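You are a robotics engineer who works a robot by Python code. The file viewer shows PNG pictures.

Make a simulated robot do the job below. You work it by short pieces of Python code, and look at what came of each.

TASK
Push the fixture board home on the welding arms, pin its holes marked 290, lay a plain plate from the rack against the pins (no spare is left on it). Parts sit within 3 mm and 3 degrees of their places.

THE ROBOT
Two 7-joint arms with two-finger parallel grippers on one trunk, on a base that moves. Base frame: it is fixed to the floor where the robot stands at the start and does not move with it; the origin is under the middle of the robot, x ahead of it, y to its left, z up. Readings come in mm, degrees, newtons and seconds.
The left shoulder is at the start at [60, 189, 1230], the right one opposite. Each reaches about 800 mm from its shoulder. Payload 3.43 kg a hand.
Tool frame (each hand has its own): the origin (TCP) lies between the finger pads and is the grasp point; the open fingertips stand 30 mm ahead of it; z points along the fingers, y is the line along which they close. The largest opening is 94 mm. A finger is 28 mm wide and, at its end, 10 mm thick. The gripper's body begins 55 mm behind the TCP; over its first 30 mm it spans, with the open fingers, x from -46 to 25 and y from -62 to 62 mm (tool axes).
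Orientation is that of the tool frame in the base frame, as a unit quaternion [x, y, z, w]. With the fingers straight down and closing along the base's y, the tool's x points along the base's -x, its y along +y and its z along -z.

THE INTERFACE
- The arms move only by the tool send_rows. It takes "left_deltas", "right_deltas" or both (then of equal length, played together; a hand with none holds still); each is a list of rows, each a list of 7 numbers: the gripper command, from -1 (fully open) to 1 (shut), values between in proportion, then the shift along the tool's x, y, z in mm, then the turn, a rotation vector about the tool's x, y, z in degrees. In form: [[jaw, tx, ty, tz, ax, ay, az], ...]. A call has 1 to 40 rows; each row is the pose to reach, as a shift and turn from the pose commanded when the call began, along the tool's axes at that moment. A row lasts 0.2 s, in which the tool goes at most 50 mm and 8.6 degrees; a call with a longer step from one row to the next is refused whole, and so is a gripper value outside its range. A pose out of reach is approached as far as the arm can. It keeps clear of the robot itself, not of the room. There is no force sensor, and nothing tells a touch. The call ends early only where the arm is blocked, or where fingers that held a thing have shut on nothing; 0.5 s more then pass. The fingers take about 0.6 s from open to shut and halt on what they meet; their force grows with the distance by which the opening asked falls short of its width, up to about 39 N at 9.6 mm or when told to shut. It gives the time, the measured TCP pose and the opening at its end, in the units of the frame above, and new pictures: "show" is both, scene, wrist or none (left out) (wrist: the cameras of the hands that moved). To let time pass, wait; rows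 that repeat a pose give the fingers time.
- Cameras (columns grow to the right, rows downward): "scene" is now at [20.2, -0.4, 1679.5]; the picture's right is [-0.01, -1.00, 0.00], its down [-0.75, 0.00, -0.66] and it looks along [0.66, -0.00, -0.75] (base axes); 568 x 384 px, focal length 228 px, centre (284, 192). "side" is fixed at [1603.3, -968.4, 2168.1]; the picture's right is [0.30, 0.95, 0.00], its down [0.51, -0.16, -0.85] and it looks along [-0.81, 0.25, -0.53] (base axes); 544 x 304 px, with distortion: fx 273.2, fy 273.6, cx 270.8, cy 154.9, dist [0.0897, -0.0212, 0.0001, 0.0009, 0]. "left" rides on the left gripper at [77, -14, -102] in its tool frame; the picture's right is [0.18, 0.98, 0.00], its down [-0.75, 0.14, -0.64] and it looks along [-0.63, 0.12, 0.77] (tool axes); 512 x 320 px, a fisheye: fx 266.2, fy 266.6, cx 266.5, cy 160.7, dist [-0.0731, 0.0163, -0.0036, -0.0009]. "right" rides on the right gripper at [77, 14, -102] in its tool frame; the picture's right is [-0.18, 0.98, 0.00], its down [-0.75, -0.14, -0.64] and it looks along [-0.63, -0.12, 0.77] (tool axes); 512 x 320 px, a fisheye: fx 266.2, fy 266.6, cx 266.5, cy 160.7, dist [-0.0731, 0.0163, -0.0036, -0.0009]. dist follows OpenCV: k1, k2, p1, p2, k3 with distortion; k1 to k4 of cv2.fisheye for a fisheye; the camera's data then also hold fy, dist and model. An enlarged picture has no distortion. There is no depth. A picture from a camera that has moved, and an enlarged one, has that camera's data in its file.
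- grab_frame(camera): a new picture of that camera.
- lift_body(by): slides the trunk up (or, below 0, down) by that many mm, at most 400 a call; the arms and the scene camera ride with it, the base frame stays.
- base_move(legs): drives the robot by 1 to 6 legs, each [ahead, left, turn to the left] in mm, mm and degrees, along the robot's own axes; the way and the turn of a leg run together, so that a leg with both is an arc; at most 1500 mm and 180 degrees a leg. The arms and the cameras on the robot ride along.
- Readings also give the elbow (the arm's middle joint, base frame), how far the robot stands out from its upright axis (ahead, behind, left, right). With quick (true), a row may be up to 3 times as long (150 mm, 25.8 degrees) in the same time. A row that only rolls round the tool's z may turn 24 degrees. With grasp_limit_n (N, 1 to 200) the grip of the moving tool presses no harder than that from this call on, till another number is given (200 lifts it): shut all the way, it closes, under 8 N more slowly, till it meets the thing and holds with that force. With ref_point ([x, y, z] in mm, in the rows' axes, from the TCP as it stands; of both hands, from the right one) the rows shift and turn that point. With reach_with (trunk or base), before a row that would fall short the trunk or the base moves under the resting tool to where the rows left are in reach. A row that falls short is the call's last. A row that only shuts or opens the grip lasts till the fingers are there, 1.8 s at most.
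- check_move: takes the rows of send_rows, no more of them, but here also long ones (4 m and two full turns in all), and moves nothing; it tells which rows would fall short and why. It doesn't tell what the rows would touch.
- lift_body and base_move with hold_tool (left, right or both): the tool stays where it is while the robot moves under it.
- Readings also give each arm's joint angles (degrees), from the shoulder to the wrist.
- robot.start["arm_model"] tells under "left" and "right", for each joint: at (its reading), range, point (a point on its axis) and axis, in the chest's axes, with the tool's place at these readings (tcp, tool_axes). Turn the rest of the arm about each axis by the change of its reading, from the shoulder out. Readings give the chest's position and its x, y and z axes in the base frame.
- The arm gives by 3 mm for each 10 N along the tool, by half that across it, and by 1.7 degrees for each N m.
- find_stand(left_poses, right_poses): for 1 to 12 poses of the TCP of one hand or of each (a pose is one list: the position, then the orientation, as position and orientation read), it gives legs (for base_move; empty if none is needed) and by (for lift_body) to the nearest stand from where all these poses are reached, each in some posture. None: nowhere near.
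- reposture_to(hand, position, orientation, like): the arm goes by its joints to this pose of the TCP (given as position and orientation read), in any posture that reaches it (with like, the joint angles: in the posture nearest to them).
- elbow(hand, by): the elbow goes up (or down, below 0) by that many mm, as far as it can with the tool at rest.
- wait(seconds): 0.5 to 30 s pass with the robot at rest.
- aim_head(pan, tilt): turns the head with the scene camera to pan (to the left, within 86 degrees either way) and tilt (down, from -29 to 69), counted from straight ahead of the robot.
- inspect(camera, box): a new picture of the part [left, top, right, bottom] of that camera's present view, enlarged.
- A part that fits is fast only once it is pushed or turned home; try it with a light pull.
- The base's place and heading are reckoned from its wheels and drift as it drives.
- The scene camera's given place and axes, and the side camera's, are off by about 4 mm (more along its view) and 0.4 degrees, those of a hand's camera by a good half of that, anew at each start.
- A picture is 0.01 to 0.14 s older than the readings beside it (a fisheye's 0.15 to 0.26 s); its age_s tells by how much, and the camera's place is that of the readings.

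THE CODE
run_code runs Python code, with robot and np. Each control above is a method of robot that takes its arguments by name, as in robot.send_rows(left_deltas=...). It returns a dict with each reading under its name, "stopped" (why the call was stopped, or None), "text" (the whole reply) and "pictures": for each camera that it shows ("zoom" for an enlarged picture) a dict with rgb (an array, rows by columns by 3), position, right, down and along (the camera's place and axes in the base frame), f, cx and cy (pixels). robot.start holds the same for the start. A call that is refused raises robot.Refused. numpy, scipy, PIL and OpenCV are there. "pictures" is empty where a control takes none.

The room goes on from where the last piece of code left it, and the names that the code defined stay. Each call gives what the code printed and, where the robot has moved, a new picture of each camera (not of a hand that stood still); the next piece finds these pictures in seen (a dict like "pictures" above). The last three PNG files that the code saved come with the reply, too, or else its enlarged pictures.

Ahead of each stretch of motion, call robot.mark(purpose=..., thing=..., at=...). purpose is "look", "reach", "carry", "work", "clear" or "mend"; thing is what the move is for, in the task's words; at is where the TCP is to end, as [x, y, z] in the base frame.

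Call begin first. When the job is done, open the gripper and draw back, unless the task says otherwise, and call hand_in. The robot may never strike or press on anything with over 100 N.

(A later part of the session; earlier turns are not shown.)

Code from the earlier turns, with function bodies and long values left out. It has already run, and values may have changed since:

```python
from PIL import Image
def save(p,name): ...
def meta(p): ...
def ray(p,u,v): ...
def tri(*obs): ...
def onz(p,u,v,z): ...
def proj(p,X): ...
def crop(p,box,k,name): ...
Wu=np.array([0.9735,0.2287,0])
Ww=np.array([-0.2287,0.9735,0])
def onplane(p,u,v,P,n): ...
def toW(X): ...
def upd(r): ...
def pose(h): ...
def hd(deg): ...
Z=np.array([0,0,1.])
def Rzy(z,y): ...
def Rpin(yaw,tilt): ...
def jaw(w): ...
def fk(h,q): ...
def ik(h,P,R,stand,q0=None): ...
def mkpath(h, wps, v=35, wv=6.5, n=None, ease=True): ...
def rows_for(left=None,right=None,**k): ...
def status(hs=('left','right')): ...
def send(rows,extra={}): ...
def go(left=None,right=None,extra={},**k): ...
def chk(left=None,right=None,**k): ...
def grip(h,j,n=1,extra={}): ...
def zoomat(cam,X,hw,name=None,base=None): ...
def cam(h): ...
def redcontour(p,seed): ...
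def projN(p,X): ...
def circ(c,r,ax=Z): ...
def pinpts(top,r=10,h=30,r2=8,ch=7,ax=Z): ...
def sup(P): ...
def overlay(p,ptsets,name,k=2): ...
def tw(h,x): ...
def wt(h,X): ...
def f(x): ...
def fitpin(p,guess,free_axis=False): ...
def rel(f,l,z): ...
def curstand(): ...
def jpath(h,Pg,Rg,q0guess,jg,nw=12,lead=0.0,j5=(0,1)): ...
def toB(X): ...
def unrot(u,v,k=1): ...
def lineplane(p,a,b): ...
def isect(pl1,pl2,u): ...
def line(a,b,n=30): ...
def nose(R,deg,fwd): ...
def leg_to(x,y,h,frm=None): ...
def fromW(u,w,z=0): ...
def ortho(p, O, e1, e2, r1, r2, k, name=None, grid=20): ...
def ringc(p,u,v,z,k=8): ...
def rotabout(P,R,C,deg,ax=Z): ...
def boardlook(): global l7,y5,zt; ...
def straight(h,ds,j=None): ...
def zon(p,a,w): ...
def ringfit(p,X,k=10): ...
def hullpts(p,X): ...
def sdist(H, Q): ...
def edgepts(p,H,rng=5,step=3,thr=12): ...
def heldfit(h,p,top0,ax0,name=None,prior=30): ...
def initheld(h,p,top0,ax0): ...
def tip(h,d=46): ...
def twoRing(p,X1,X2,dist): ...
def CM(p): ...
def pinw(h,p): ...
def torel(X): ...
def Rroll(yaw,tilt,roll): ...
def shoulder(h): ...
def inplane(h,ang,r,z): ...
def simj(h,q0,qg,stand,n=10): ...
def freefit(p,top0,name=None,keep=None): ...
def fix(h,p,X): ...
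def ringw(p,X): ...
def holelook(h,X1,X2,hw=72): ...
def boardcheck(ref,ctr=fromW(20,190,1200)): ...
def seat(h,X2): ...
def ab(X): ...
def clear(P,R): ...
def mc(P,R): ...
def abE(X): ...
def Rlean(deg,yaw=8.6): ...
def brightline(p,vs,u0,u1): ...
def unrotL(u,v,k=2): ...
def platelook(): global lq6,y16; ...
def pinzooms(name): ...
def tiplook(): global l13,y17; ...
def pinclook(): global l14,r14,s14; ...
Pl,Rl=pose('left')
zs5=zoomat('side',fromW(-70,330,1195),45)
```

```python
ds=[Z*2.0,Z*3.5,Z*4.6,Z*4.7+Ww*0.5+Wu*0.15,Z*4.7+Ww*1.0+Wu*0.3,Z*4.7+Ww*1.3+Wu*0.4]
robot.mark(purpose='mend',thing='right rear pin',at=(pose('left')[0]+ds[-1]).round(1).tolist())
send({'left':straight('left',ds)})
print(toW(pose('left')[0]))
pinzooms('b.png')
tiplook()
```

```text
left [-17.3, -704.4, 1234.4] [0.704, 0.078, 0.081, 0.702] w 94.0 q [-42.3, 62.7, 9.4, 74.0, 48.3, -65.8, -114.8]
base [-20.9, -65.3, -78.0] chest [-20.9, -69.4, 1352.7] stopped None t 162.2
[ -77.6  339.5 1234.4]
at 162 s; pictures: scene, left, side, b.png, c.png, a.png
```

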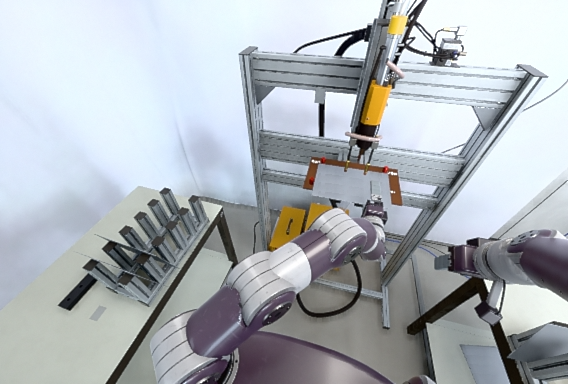

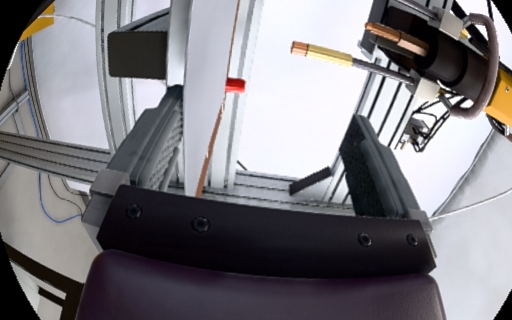

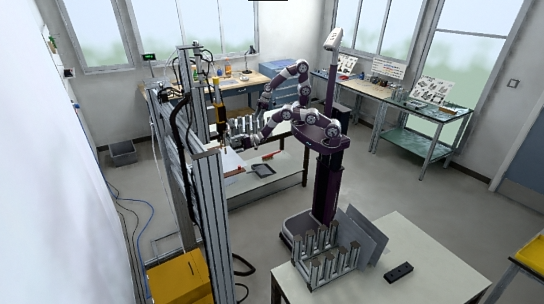

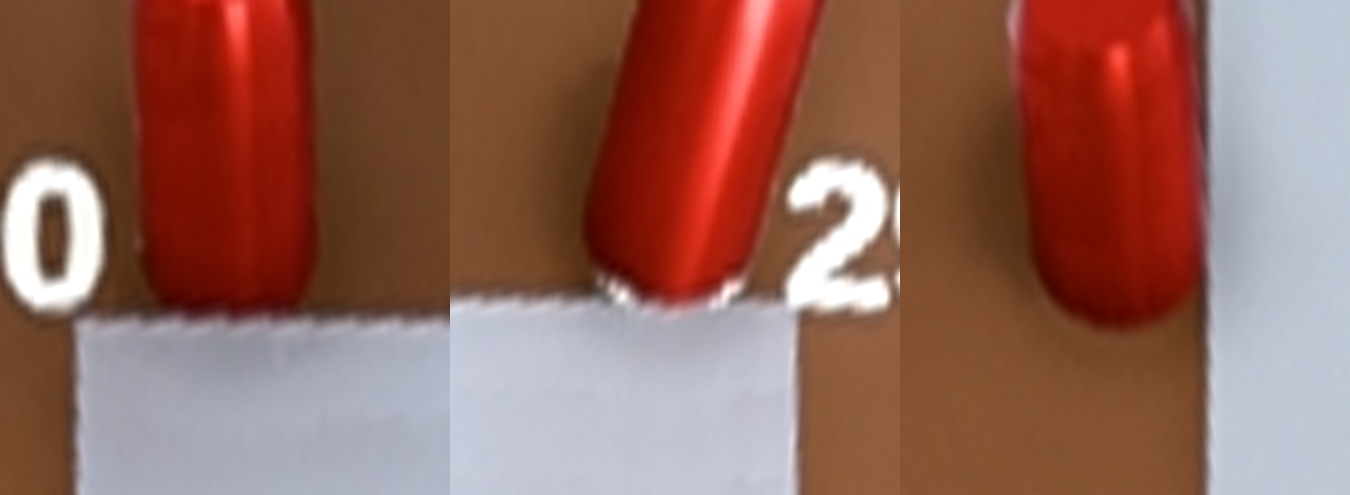

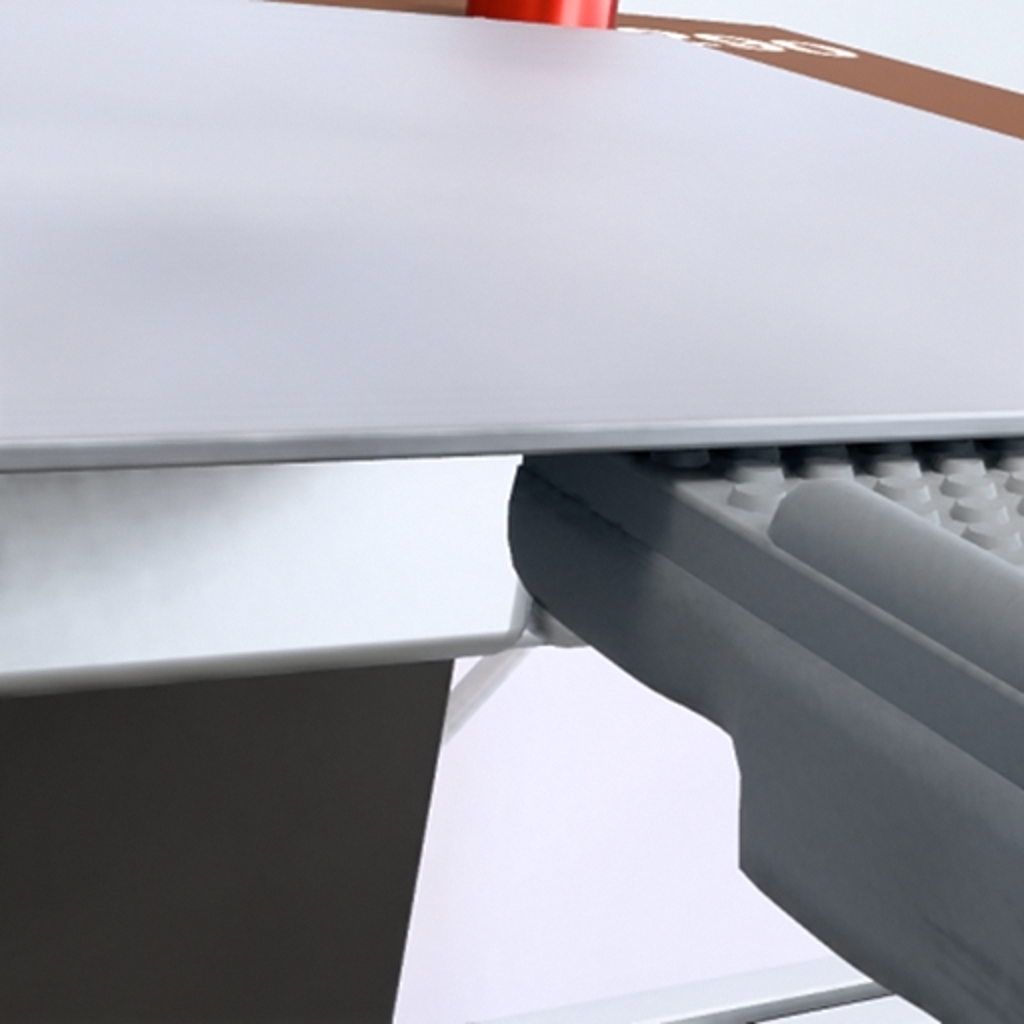

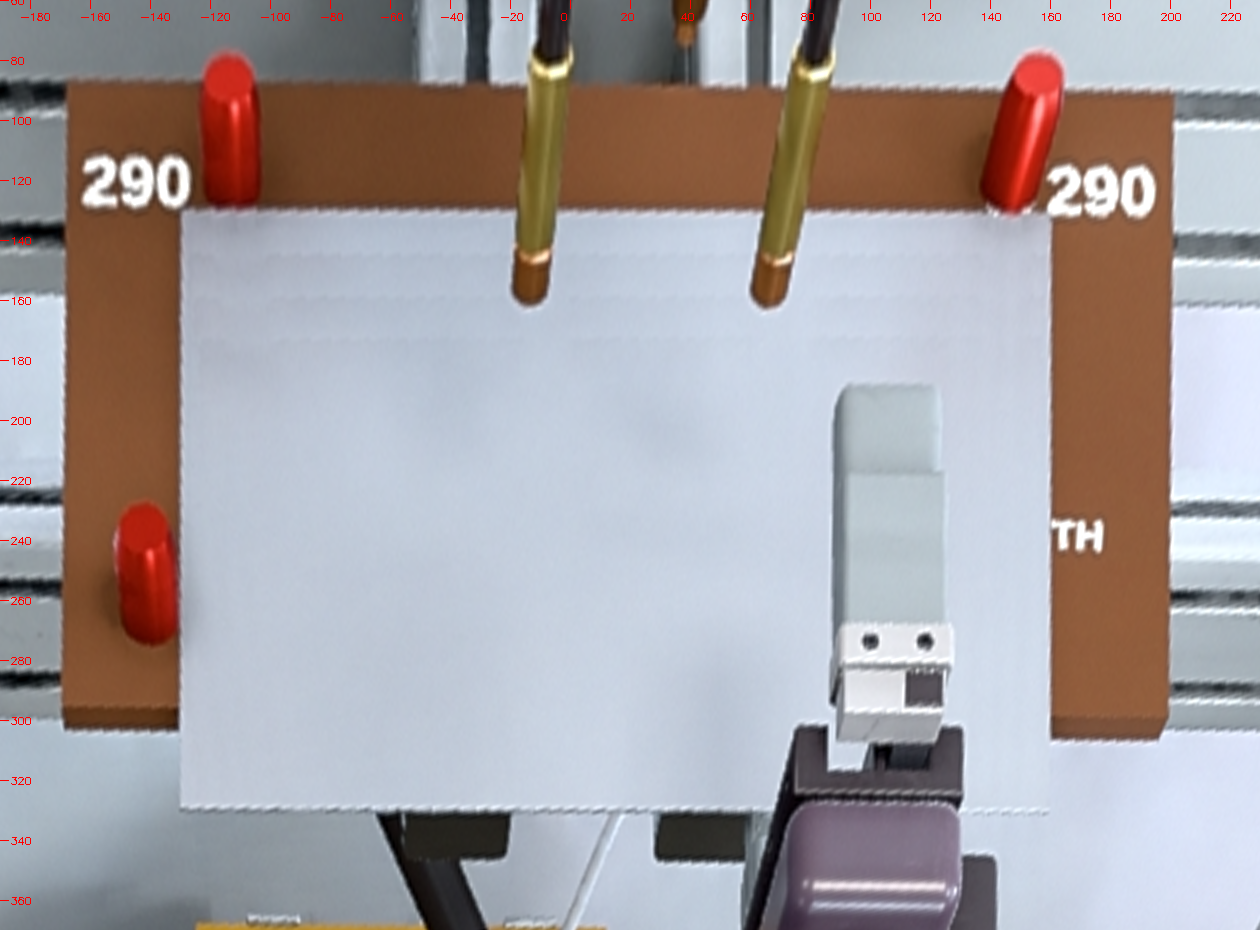

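```python
def corners():
    ims=[]
    for u,w in((130,320),(-160,320)):
        p=zoomat('scene',fromW(u,w,1186),47); ims.append(ortho(p,fromW(u,w,1186),-Wu,Ww,(-30,30),(-30,25),9))
    return np.hstack(ims)
c0=corners()
ds=[Z*0.8,Z*1.6]
send({'left':straight('left',ds)})
print(toW(pose('left')[0]))
c1=corners()
Image.fromarray(np.vstack([c0,c1])).save('d.png')
pinzooms('b.png')
l13=zoomat('left',tw('left',[8,-49,20]),43); Image.fromarray(l13['rgb']).rotate(90).resize((1024,1024),Image.BICUBIC).save('c.png')
```

```text
left [-17.0, -704.2, 1234.8] [0.704, 0.079, 0.08, 0.701] w 94.0 q [-42.2, 62.5, 9.4, 74.2, 48.3, -65.8, -114.8]
base [-20.9, -65.3, -78.0] chest [-20.9, -69.5, 1352.7] stopped None t 162.8
[ -77.2  339.7 1234.8]
at 163 s; pictures: scene, side, d.png, b.png, c.png
```

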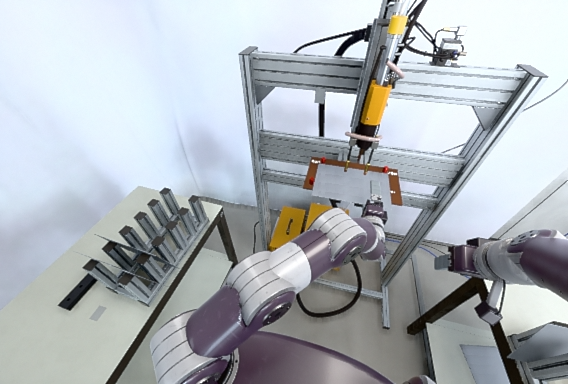

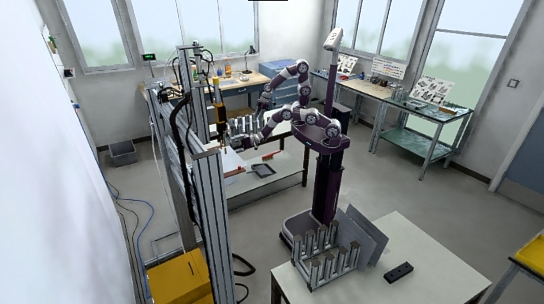

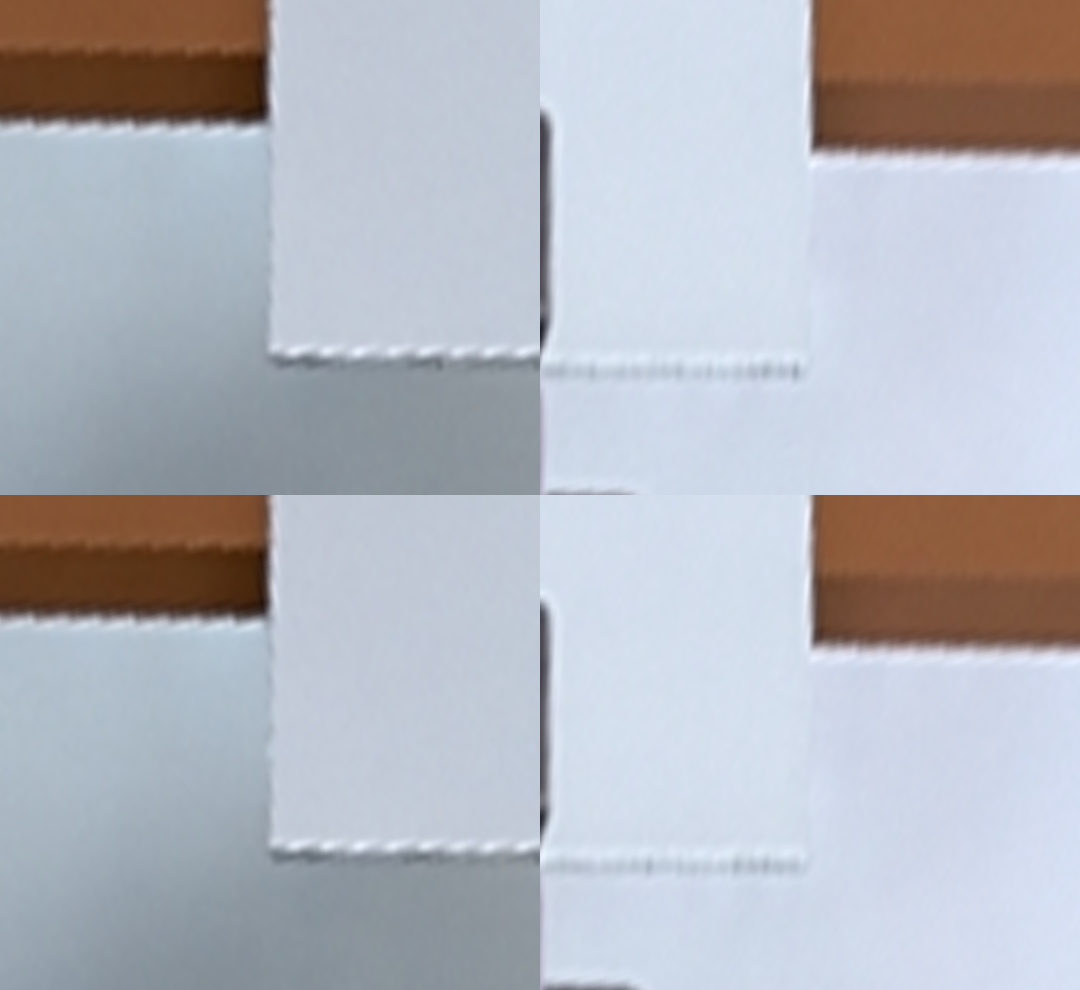

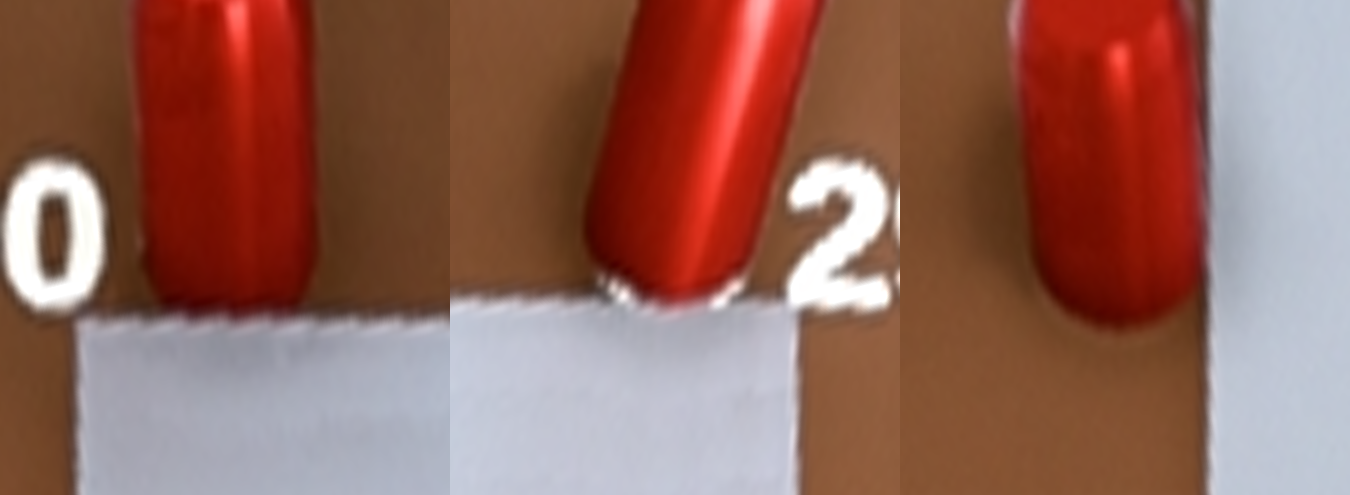

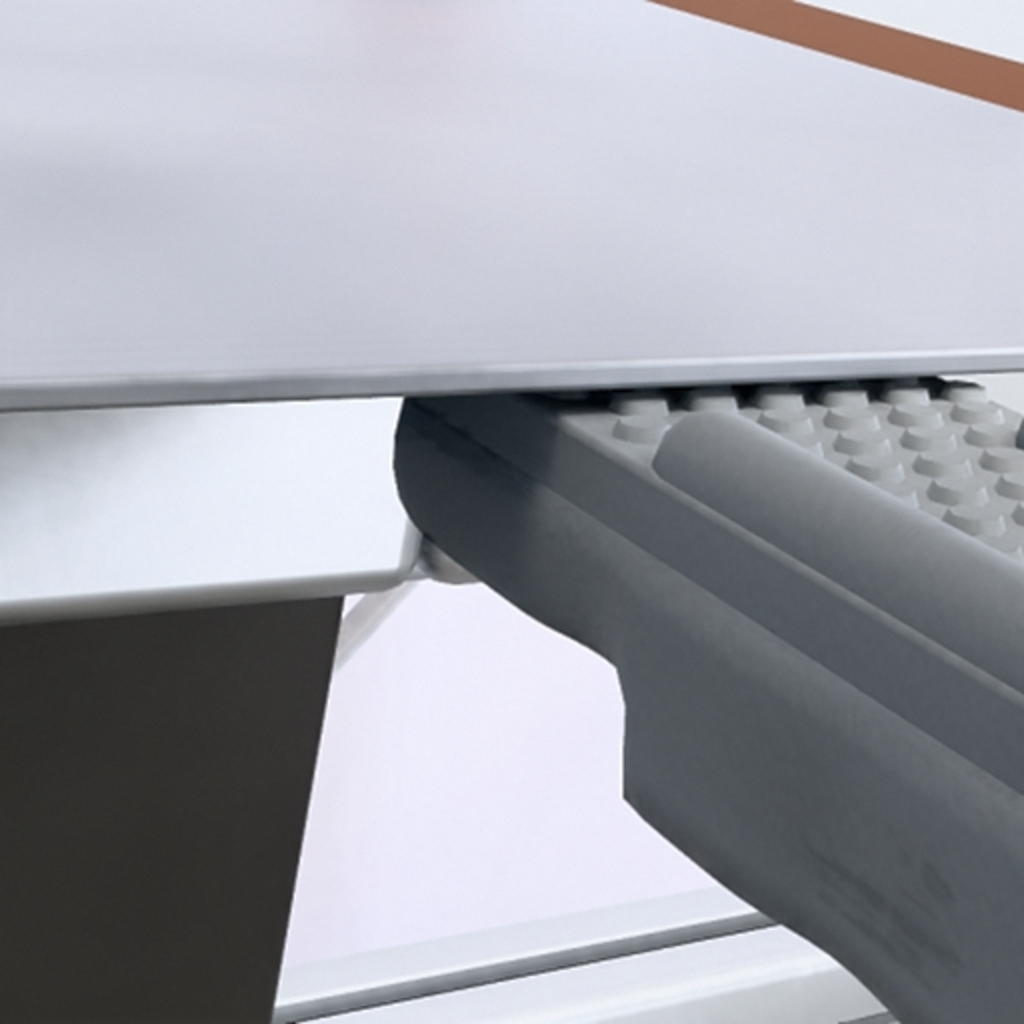

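```python
ds=[Z*1.0,Z*2.0,Z*2.0+Ww*0.5,Z*2.0+Ww*1.0]
send({'left':straight('left',ds)})
print(toW(pose('left')[0]))
c1=corners()
Image.fromarray(np.vstack([c0,c1])).save('d.png')
pinzooms('b.png')
l13=zoomat('left',tw('left',[8,-49,20]),43); Image.fromarray(l13['rgb']).rotate(90).resize((1024,1024),Image.BICUBIC).save('c.png')
```

```text
left [-17.8, -703.5, 1236.6] [0.705, 0.079, 0.08, 0.701] w 94.0 q [-42.3, 62.0, 9.5, 74.7, 48.4, -65.7, -114.7]
base [-20.9, -65.3, -78.0] chest [-20.3, -68.6, 1351.2] stopped None t 163.8
[ -77.8  340.5 1236.6]
at 164 s; pictures: scene, side, d.png, b.png, c.png
```

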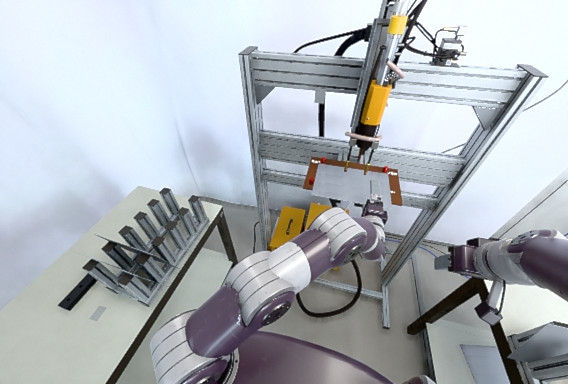

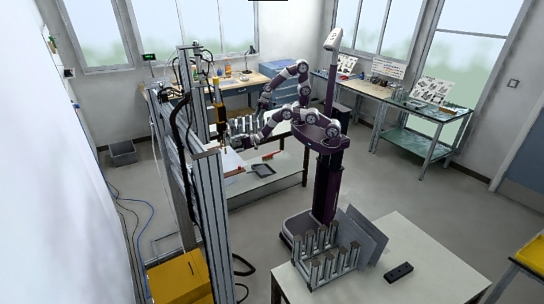

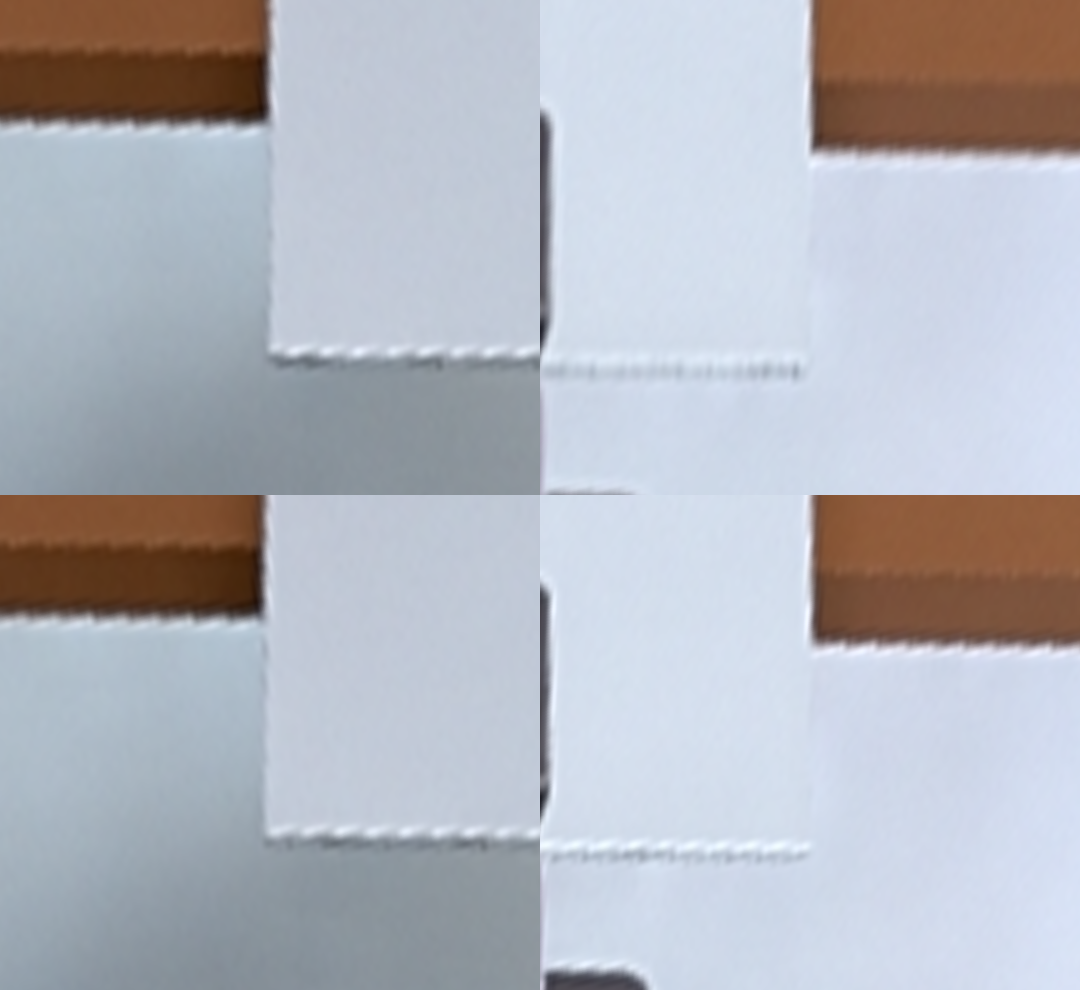

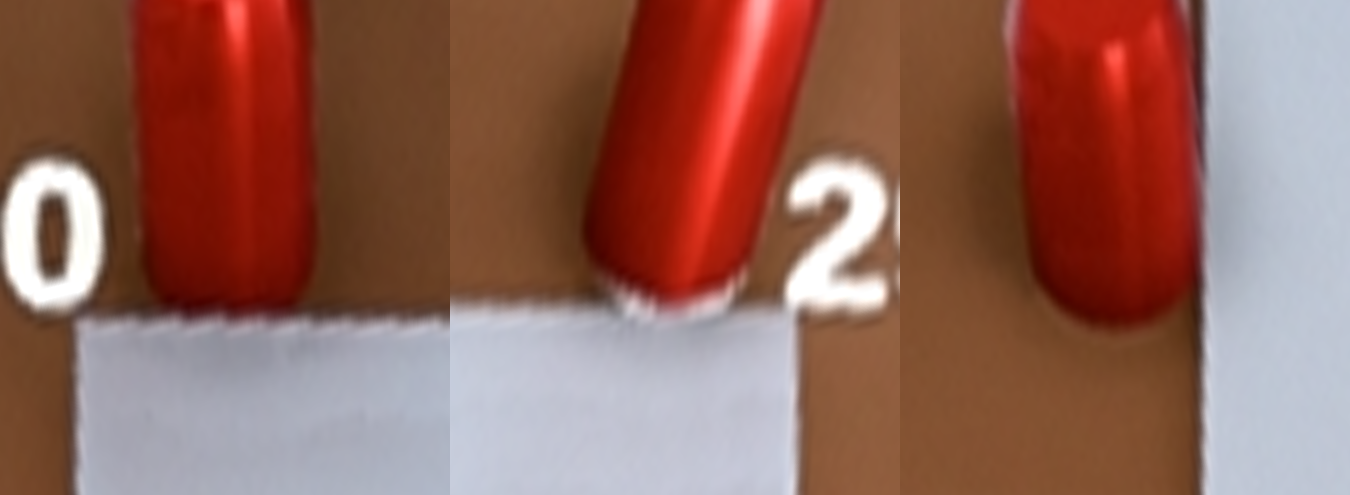

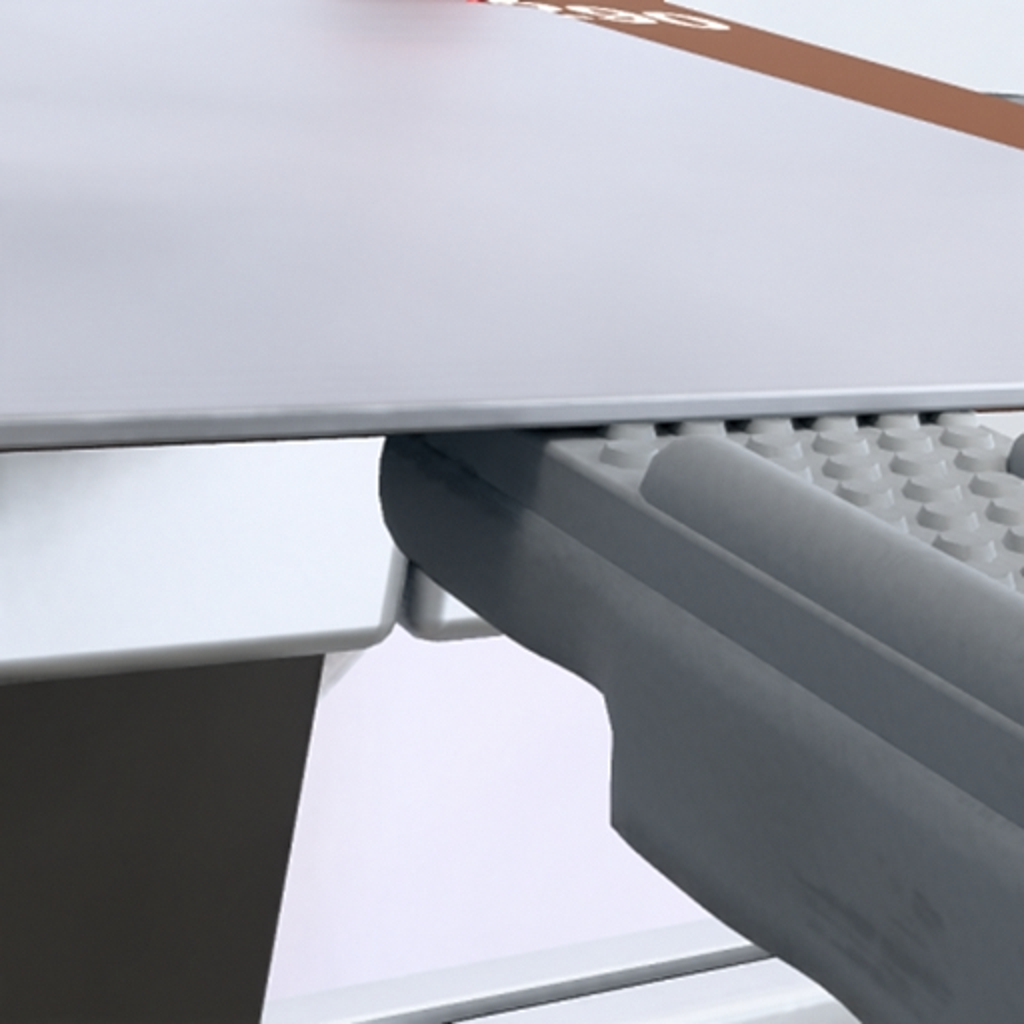

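```python
ds=[Ww*0.5,Ww*1.0]
send({'left':straight('left',ds)})
print(toW(pose('left')[0]))
pinzooms('d.png')
l14=zoomat('left',fromW(-146,121,1198),43); r14=zoomat('right',fromW(-146,121,1198),43)
crop(l14,(176,176,336,336),6,'a.png'); crop(r14,(176,176,336,336),5,'b.png')
```

```text
left [-17.9, -702.4, 1236.6] [0.705, 0.079, 0.08, 0.701] w 94.0 q [-42.4, 62.0, 9.5, 74.6, 48.5, -65.8, -114.8]
base [-20.9, -65.3, -78.0] chest [-20.2, -68.7, 1351.2] stopped None t 164.4
[ -77.7  341.6 1236.6]
at 164 s; pictures: scene, side, d.png, a.png, b.png
```

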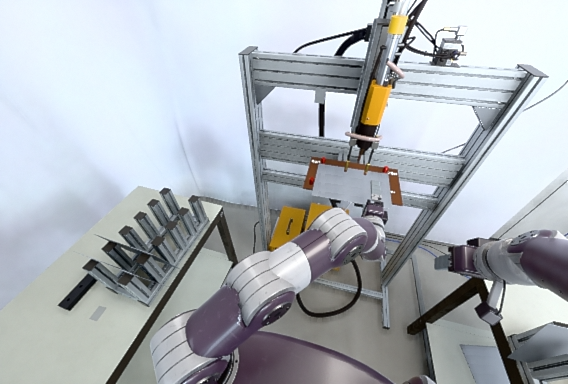

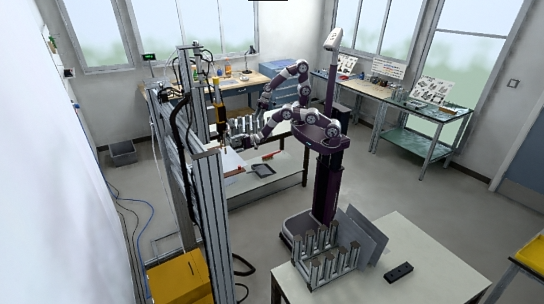

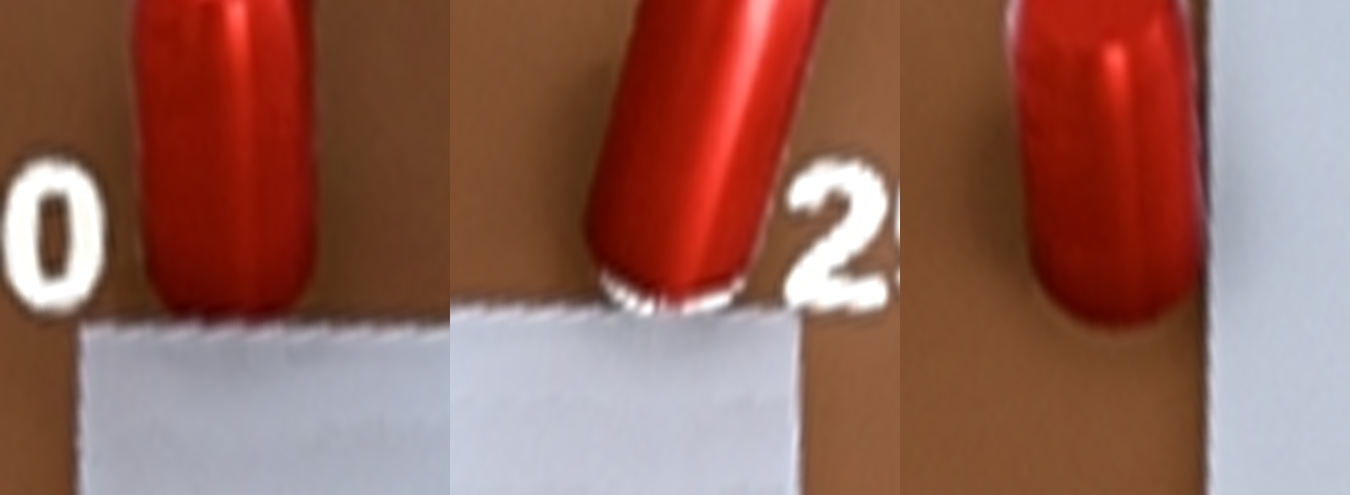

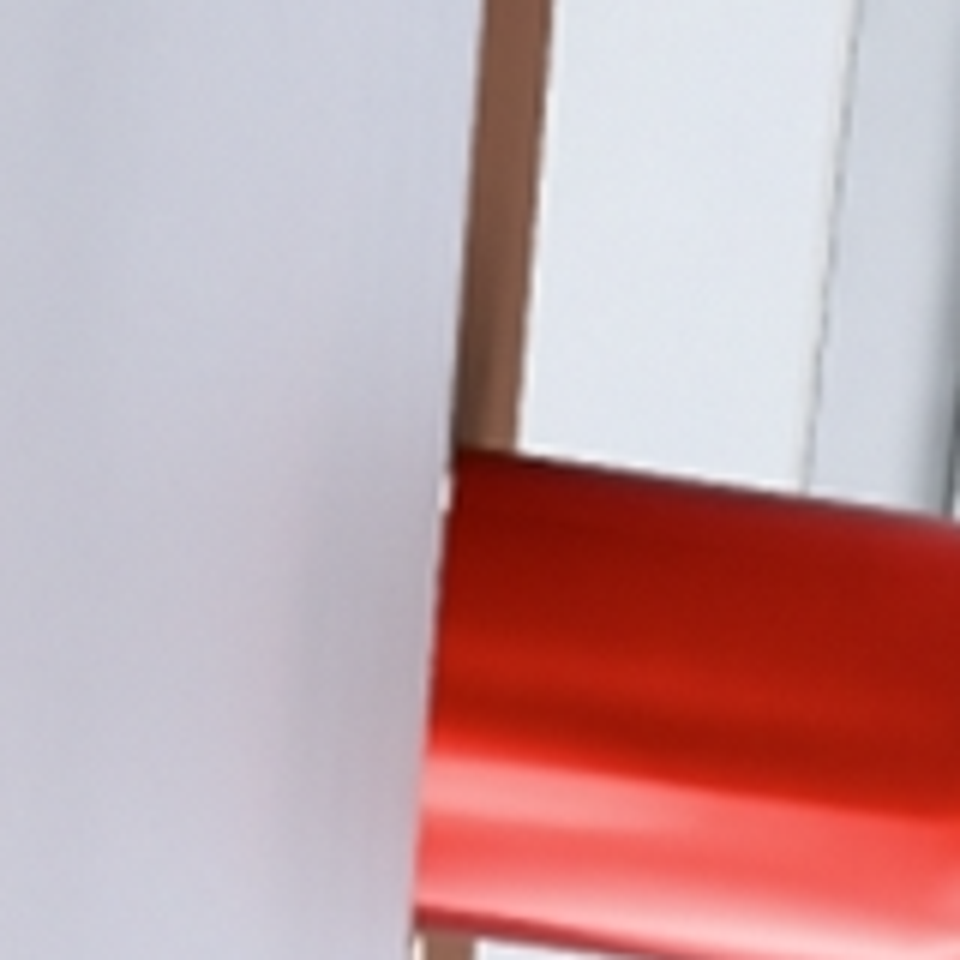

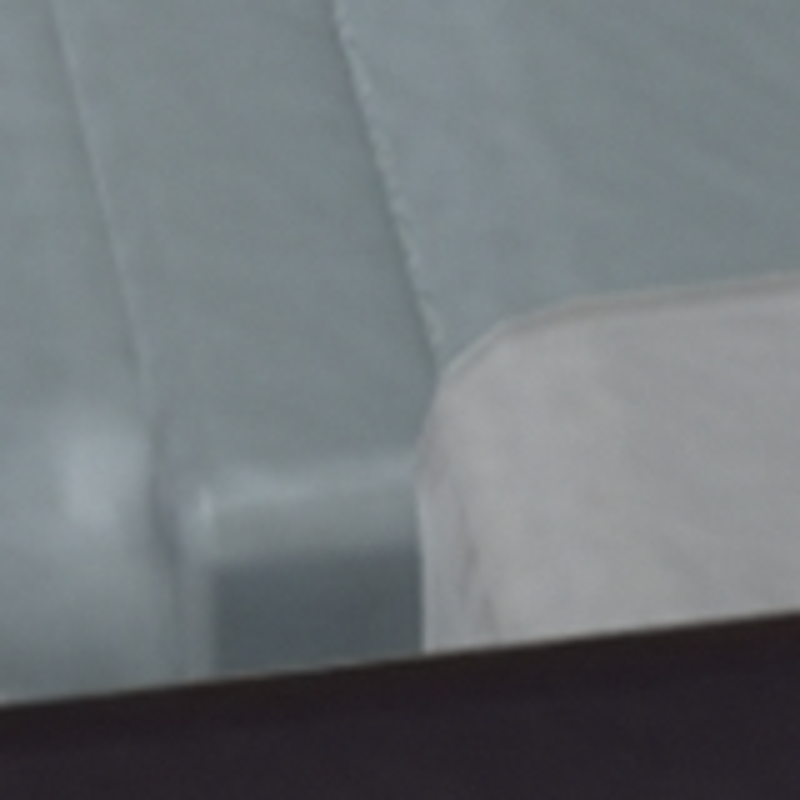

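```python
def avgzoom(cam,X,hw,n=4):
    ps=[zoomat(cam,X,hw) for _ in range(n)]
    p=dict(ps[0]); p['rgb']=np.mean([q['rgb'] for q in ps],0).astype(np.uint8); return p
s15=avgzoom('scene',fromW(-146,121,1198),47)
s16=avgzoom('scene',fromW(113,119,1198),47)
a=ortho(s15,fromW(-146,125,1188),-Wu,Ww,(-20,25),(-55,20),14)
b=ortho(s16,fromW(113,122,1188),-Wu,Ww,(-20,25),(-55,20),14)
Image.fromarray(np.hstack([b,a])).save('a.png')
l14=zoomat('left',fromW(-146,121,1198),43); Image.fromarray(l14['rgb']).rotate(90).resize((1024,1024),Image.BICUBIC).save('b.png')
sd=zoomat('side',fromW(0,200,1198),45); Image.fromarray(sd['rgb']).resize((1024,1024),Image.BICUBIC).save('c.png')
print(s15['rgb'].shape,s15['f'],toW(np.array(s15['position'])))
```

```text
(384, 568, 3) 1370.7 [  85.7  938.2 1807. ]
at 164 s; pictures: a.png, b.png, c.png
```

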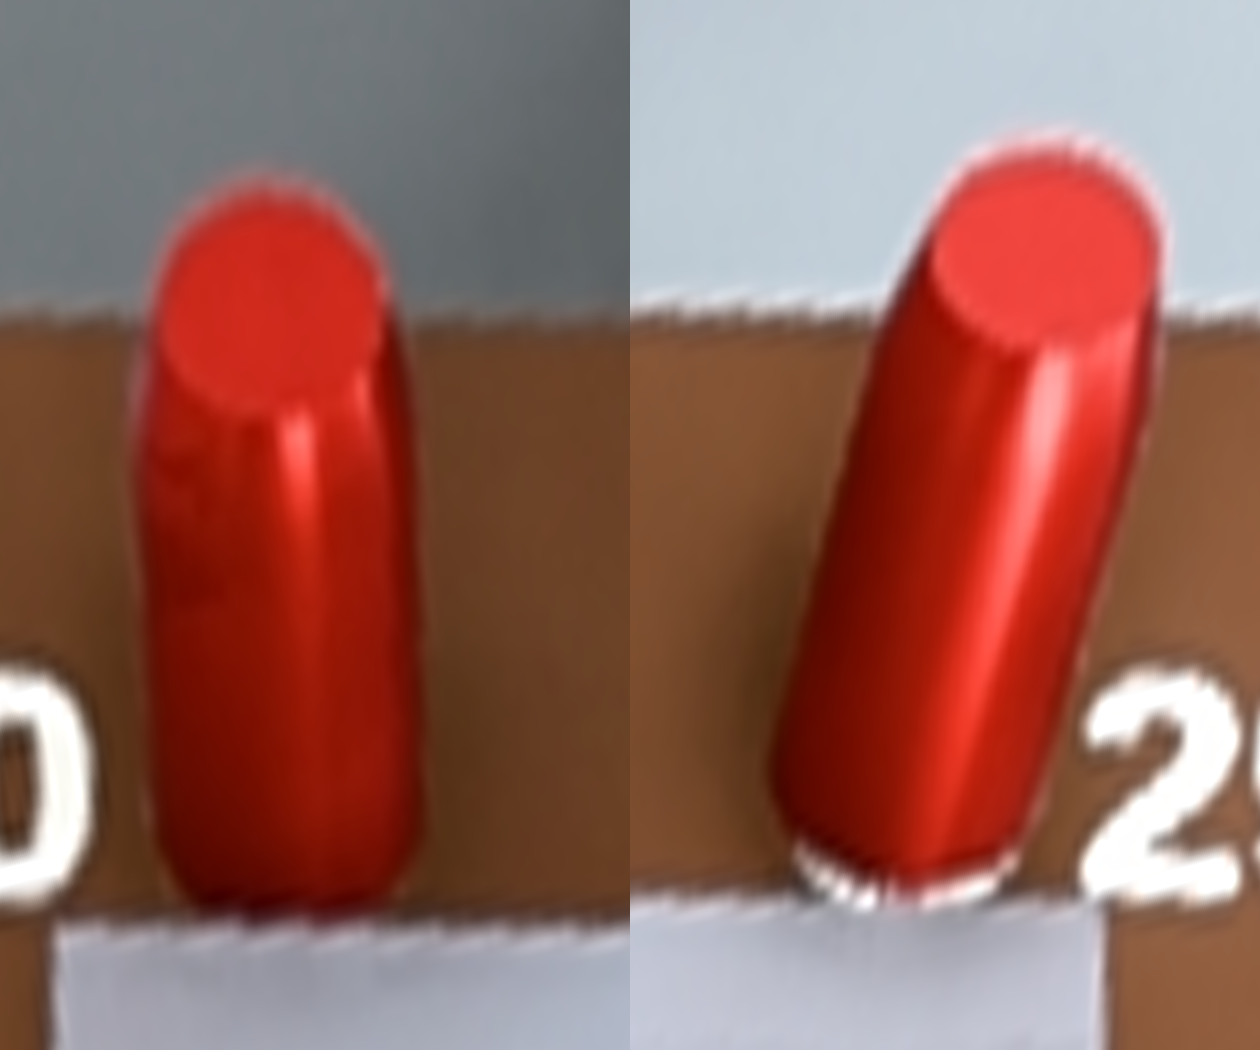

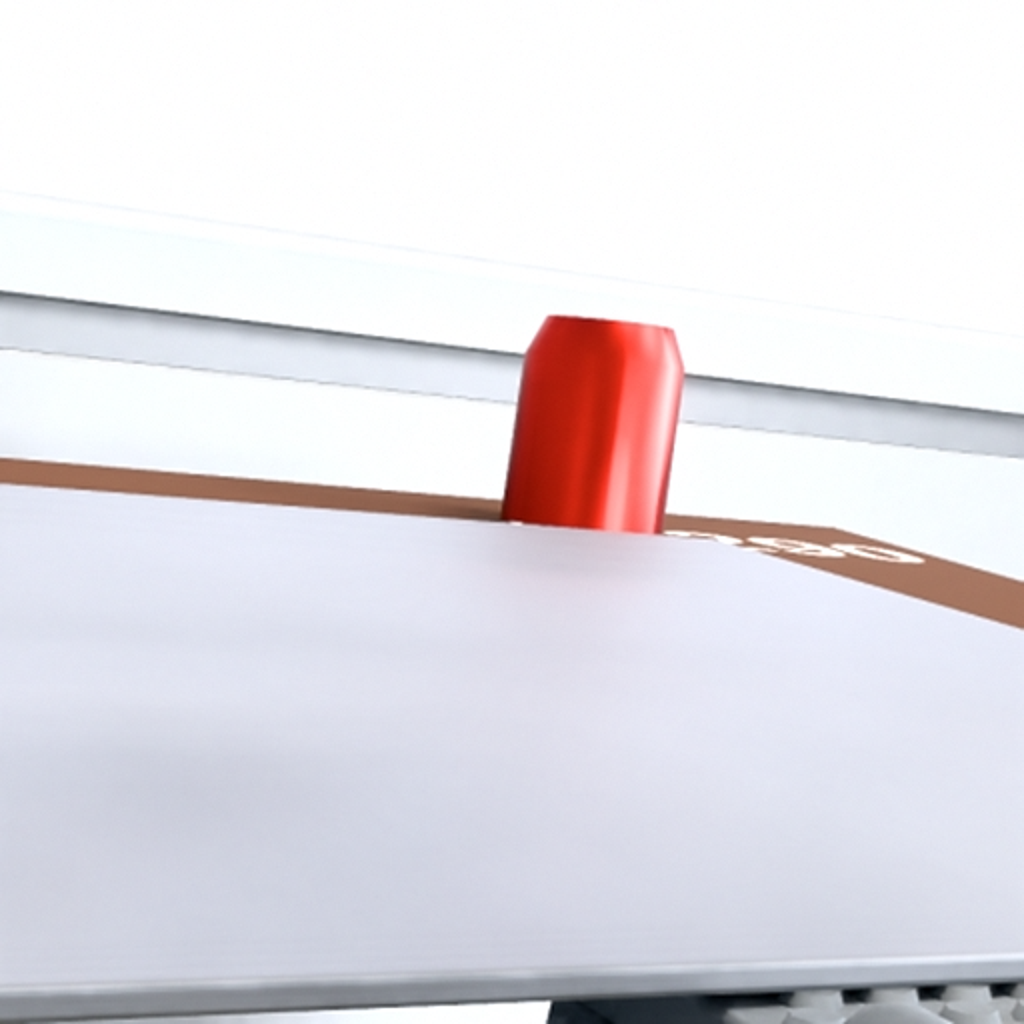

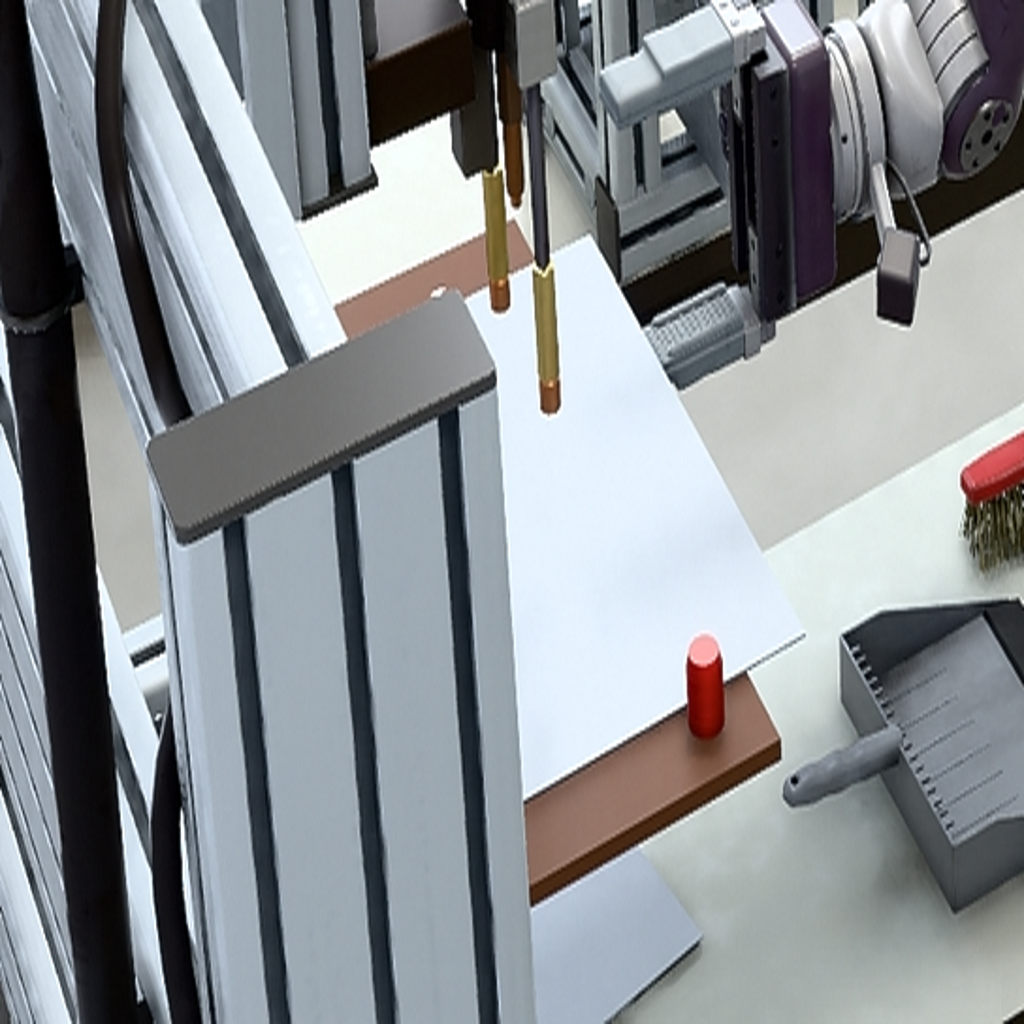

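```python
ds=[Ww*0.5+Wu*0.25,Ww*0.9+Wu*0.5]
send({'left':straight('left',ds)})
print(toW(pose('left')[0]))
pinzooms('d.png')
def rearpins(name='a.png'):
    s15=avgzoom('scene',fromW(-146,121,1198),47,2)
    s16=avgzoom('scene',fromW(113,119,1198),47,2)
    a=ortho(s15,fromW(-146,125,1188),-Wu,Ww,(-20,25),(-55,20),14)
    b=ortho(s16,fromW(113,122,1188),-Wu,Ww,(-20,25),(-55,20),14)
    Image.fromarray(np.hstack([b,a])).save(name)
rearpins()
```

```text
left [-17.6, -702.7, 1236.4] [0.705, 0.079, 0.08, 0.701] w 94.0 q [-42.4, 61.9, 9.6, 74.8, 48.5, -65.9, -114.7]
base [-20.9, -65.3, -78.0] chest [-20.2, -68.7, 1351.3] stopped None t 165.0
[ -77.5  341.3 1236.4]
at 165 s; pictures: scene, side, d.png, a.png
```

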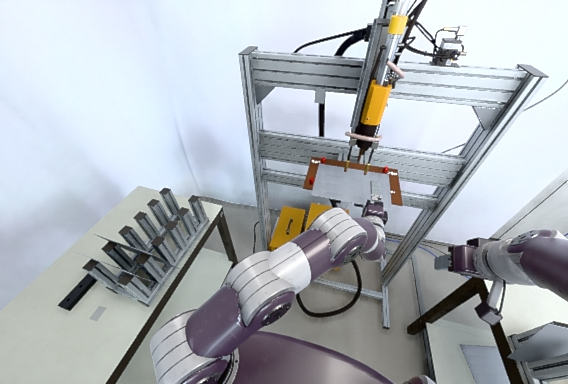

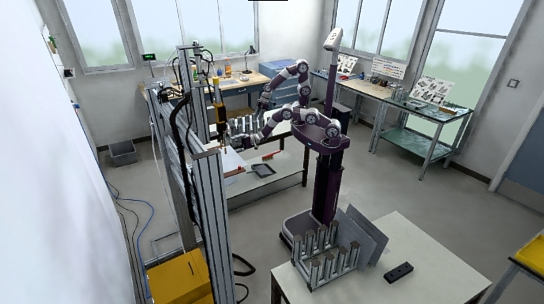

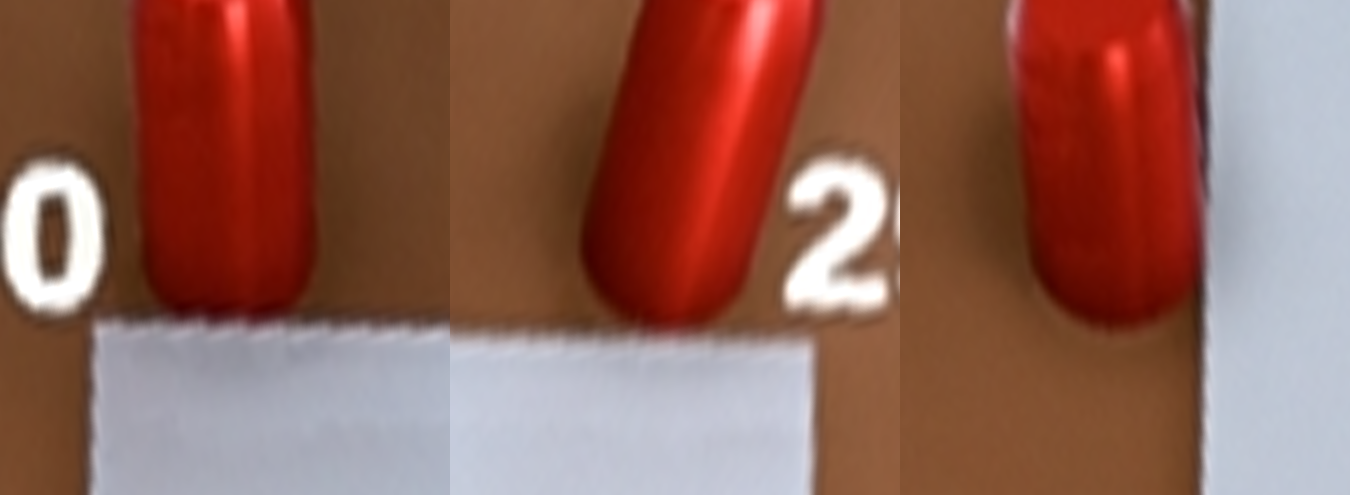

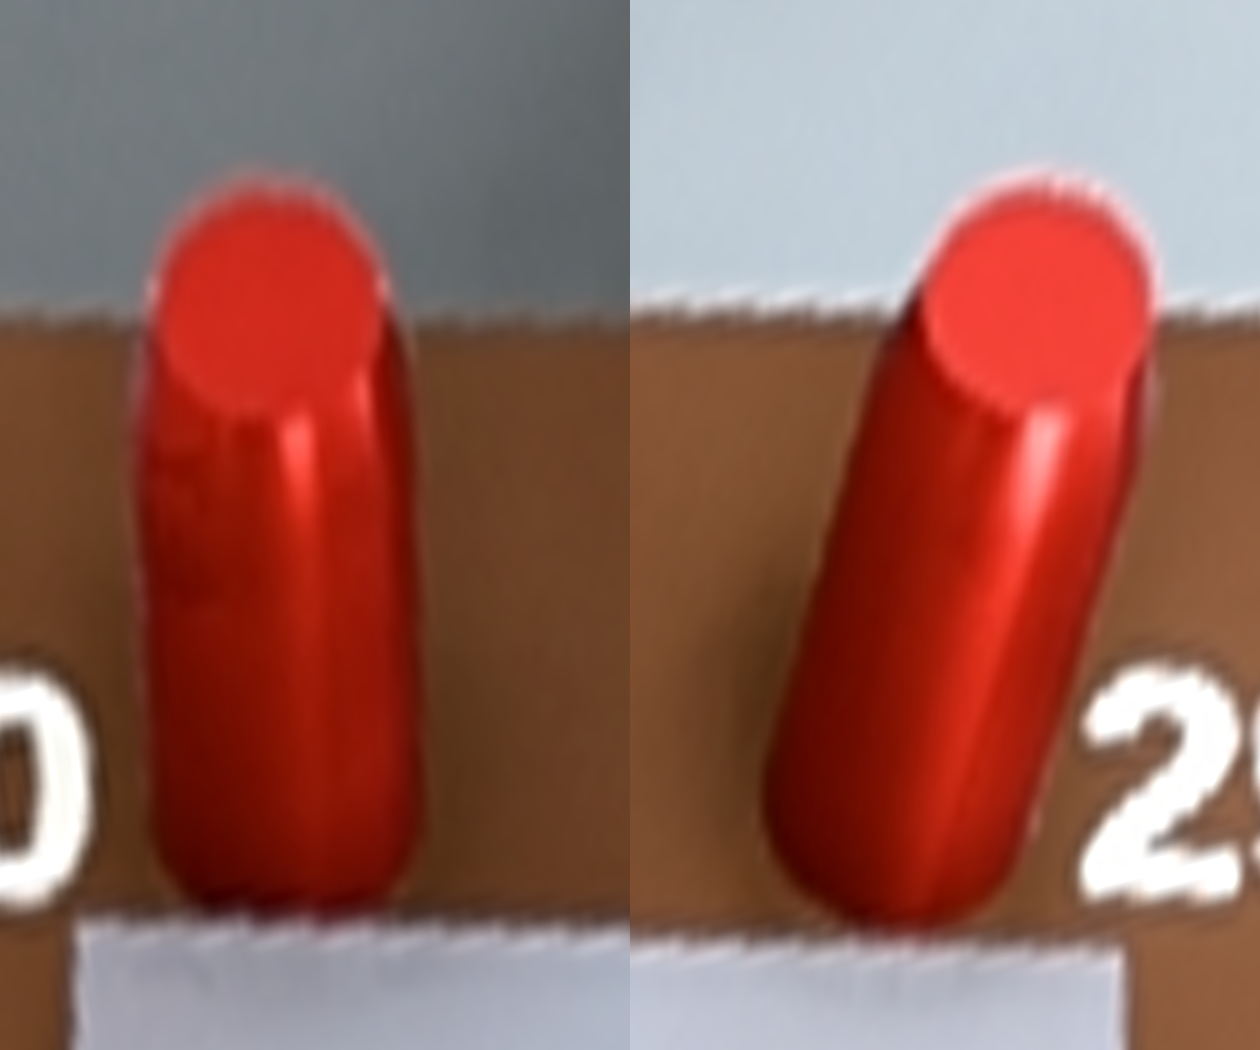

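```python
ds=[-Ww*0.6-Wu*0.15,-Ww*1.2-Wu*0.3,-Ww*1.7-Wu*0.45]
robot.mark(purpose='mend',thing='plain plate',at=(pose('left')[0]+ds[-1]).round(1).tolist())
send({'left':straight('left',ds)})
print(toW(pose('left')[0]))
pinzooms('d.png')
rearpins()
```

```text
left [-19.6, -703.8, 1236.8] [0.705, 0.079, 0.079, 0.701] w 94.0 q [-42.4, 62.1, 9.5, 74.5, 48.5, -65.7, -114.8]
base [-21.0, -65.3, -78.0] chest [-20.6, -68.2, 1351.2] stopped None t 165.7
[ -79.7  340.6 1236.8]
at 166 s; pictures: scene, side, d.png, a.png
```

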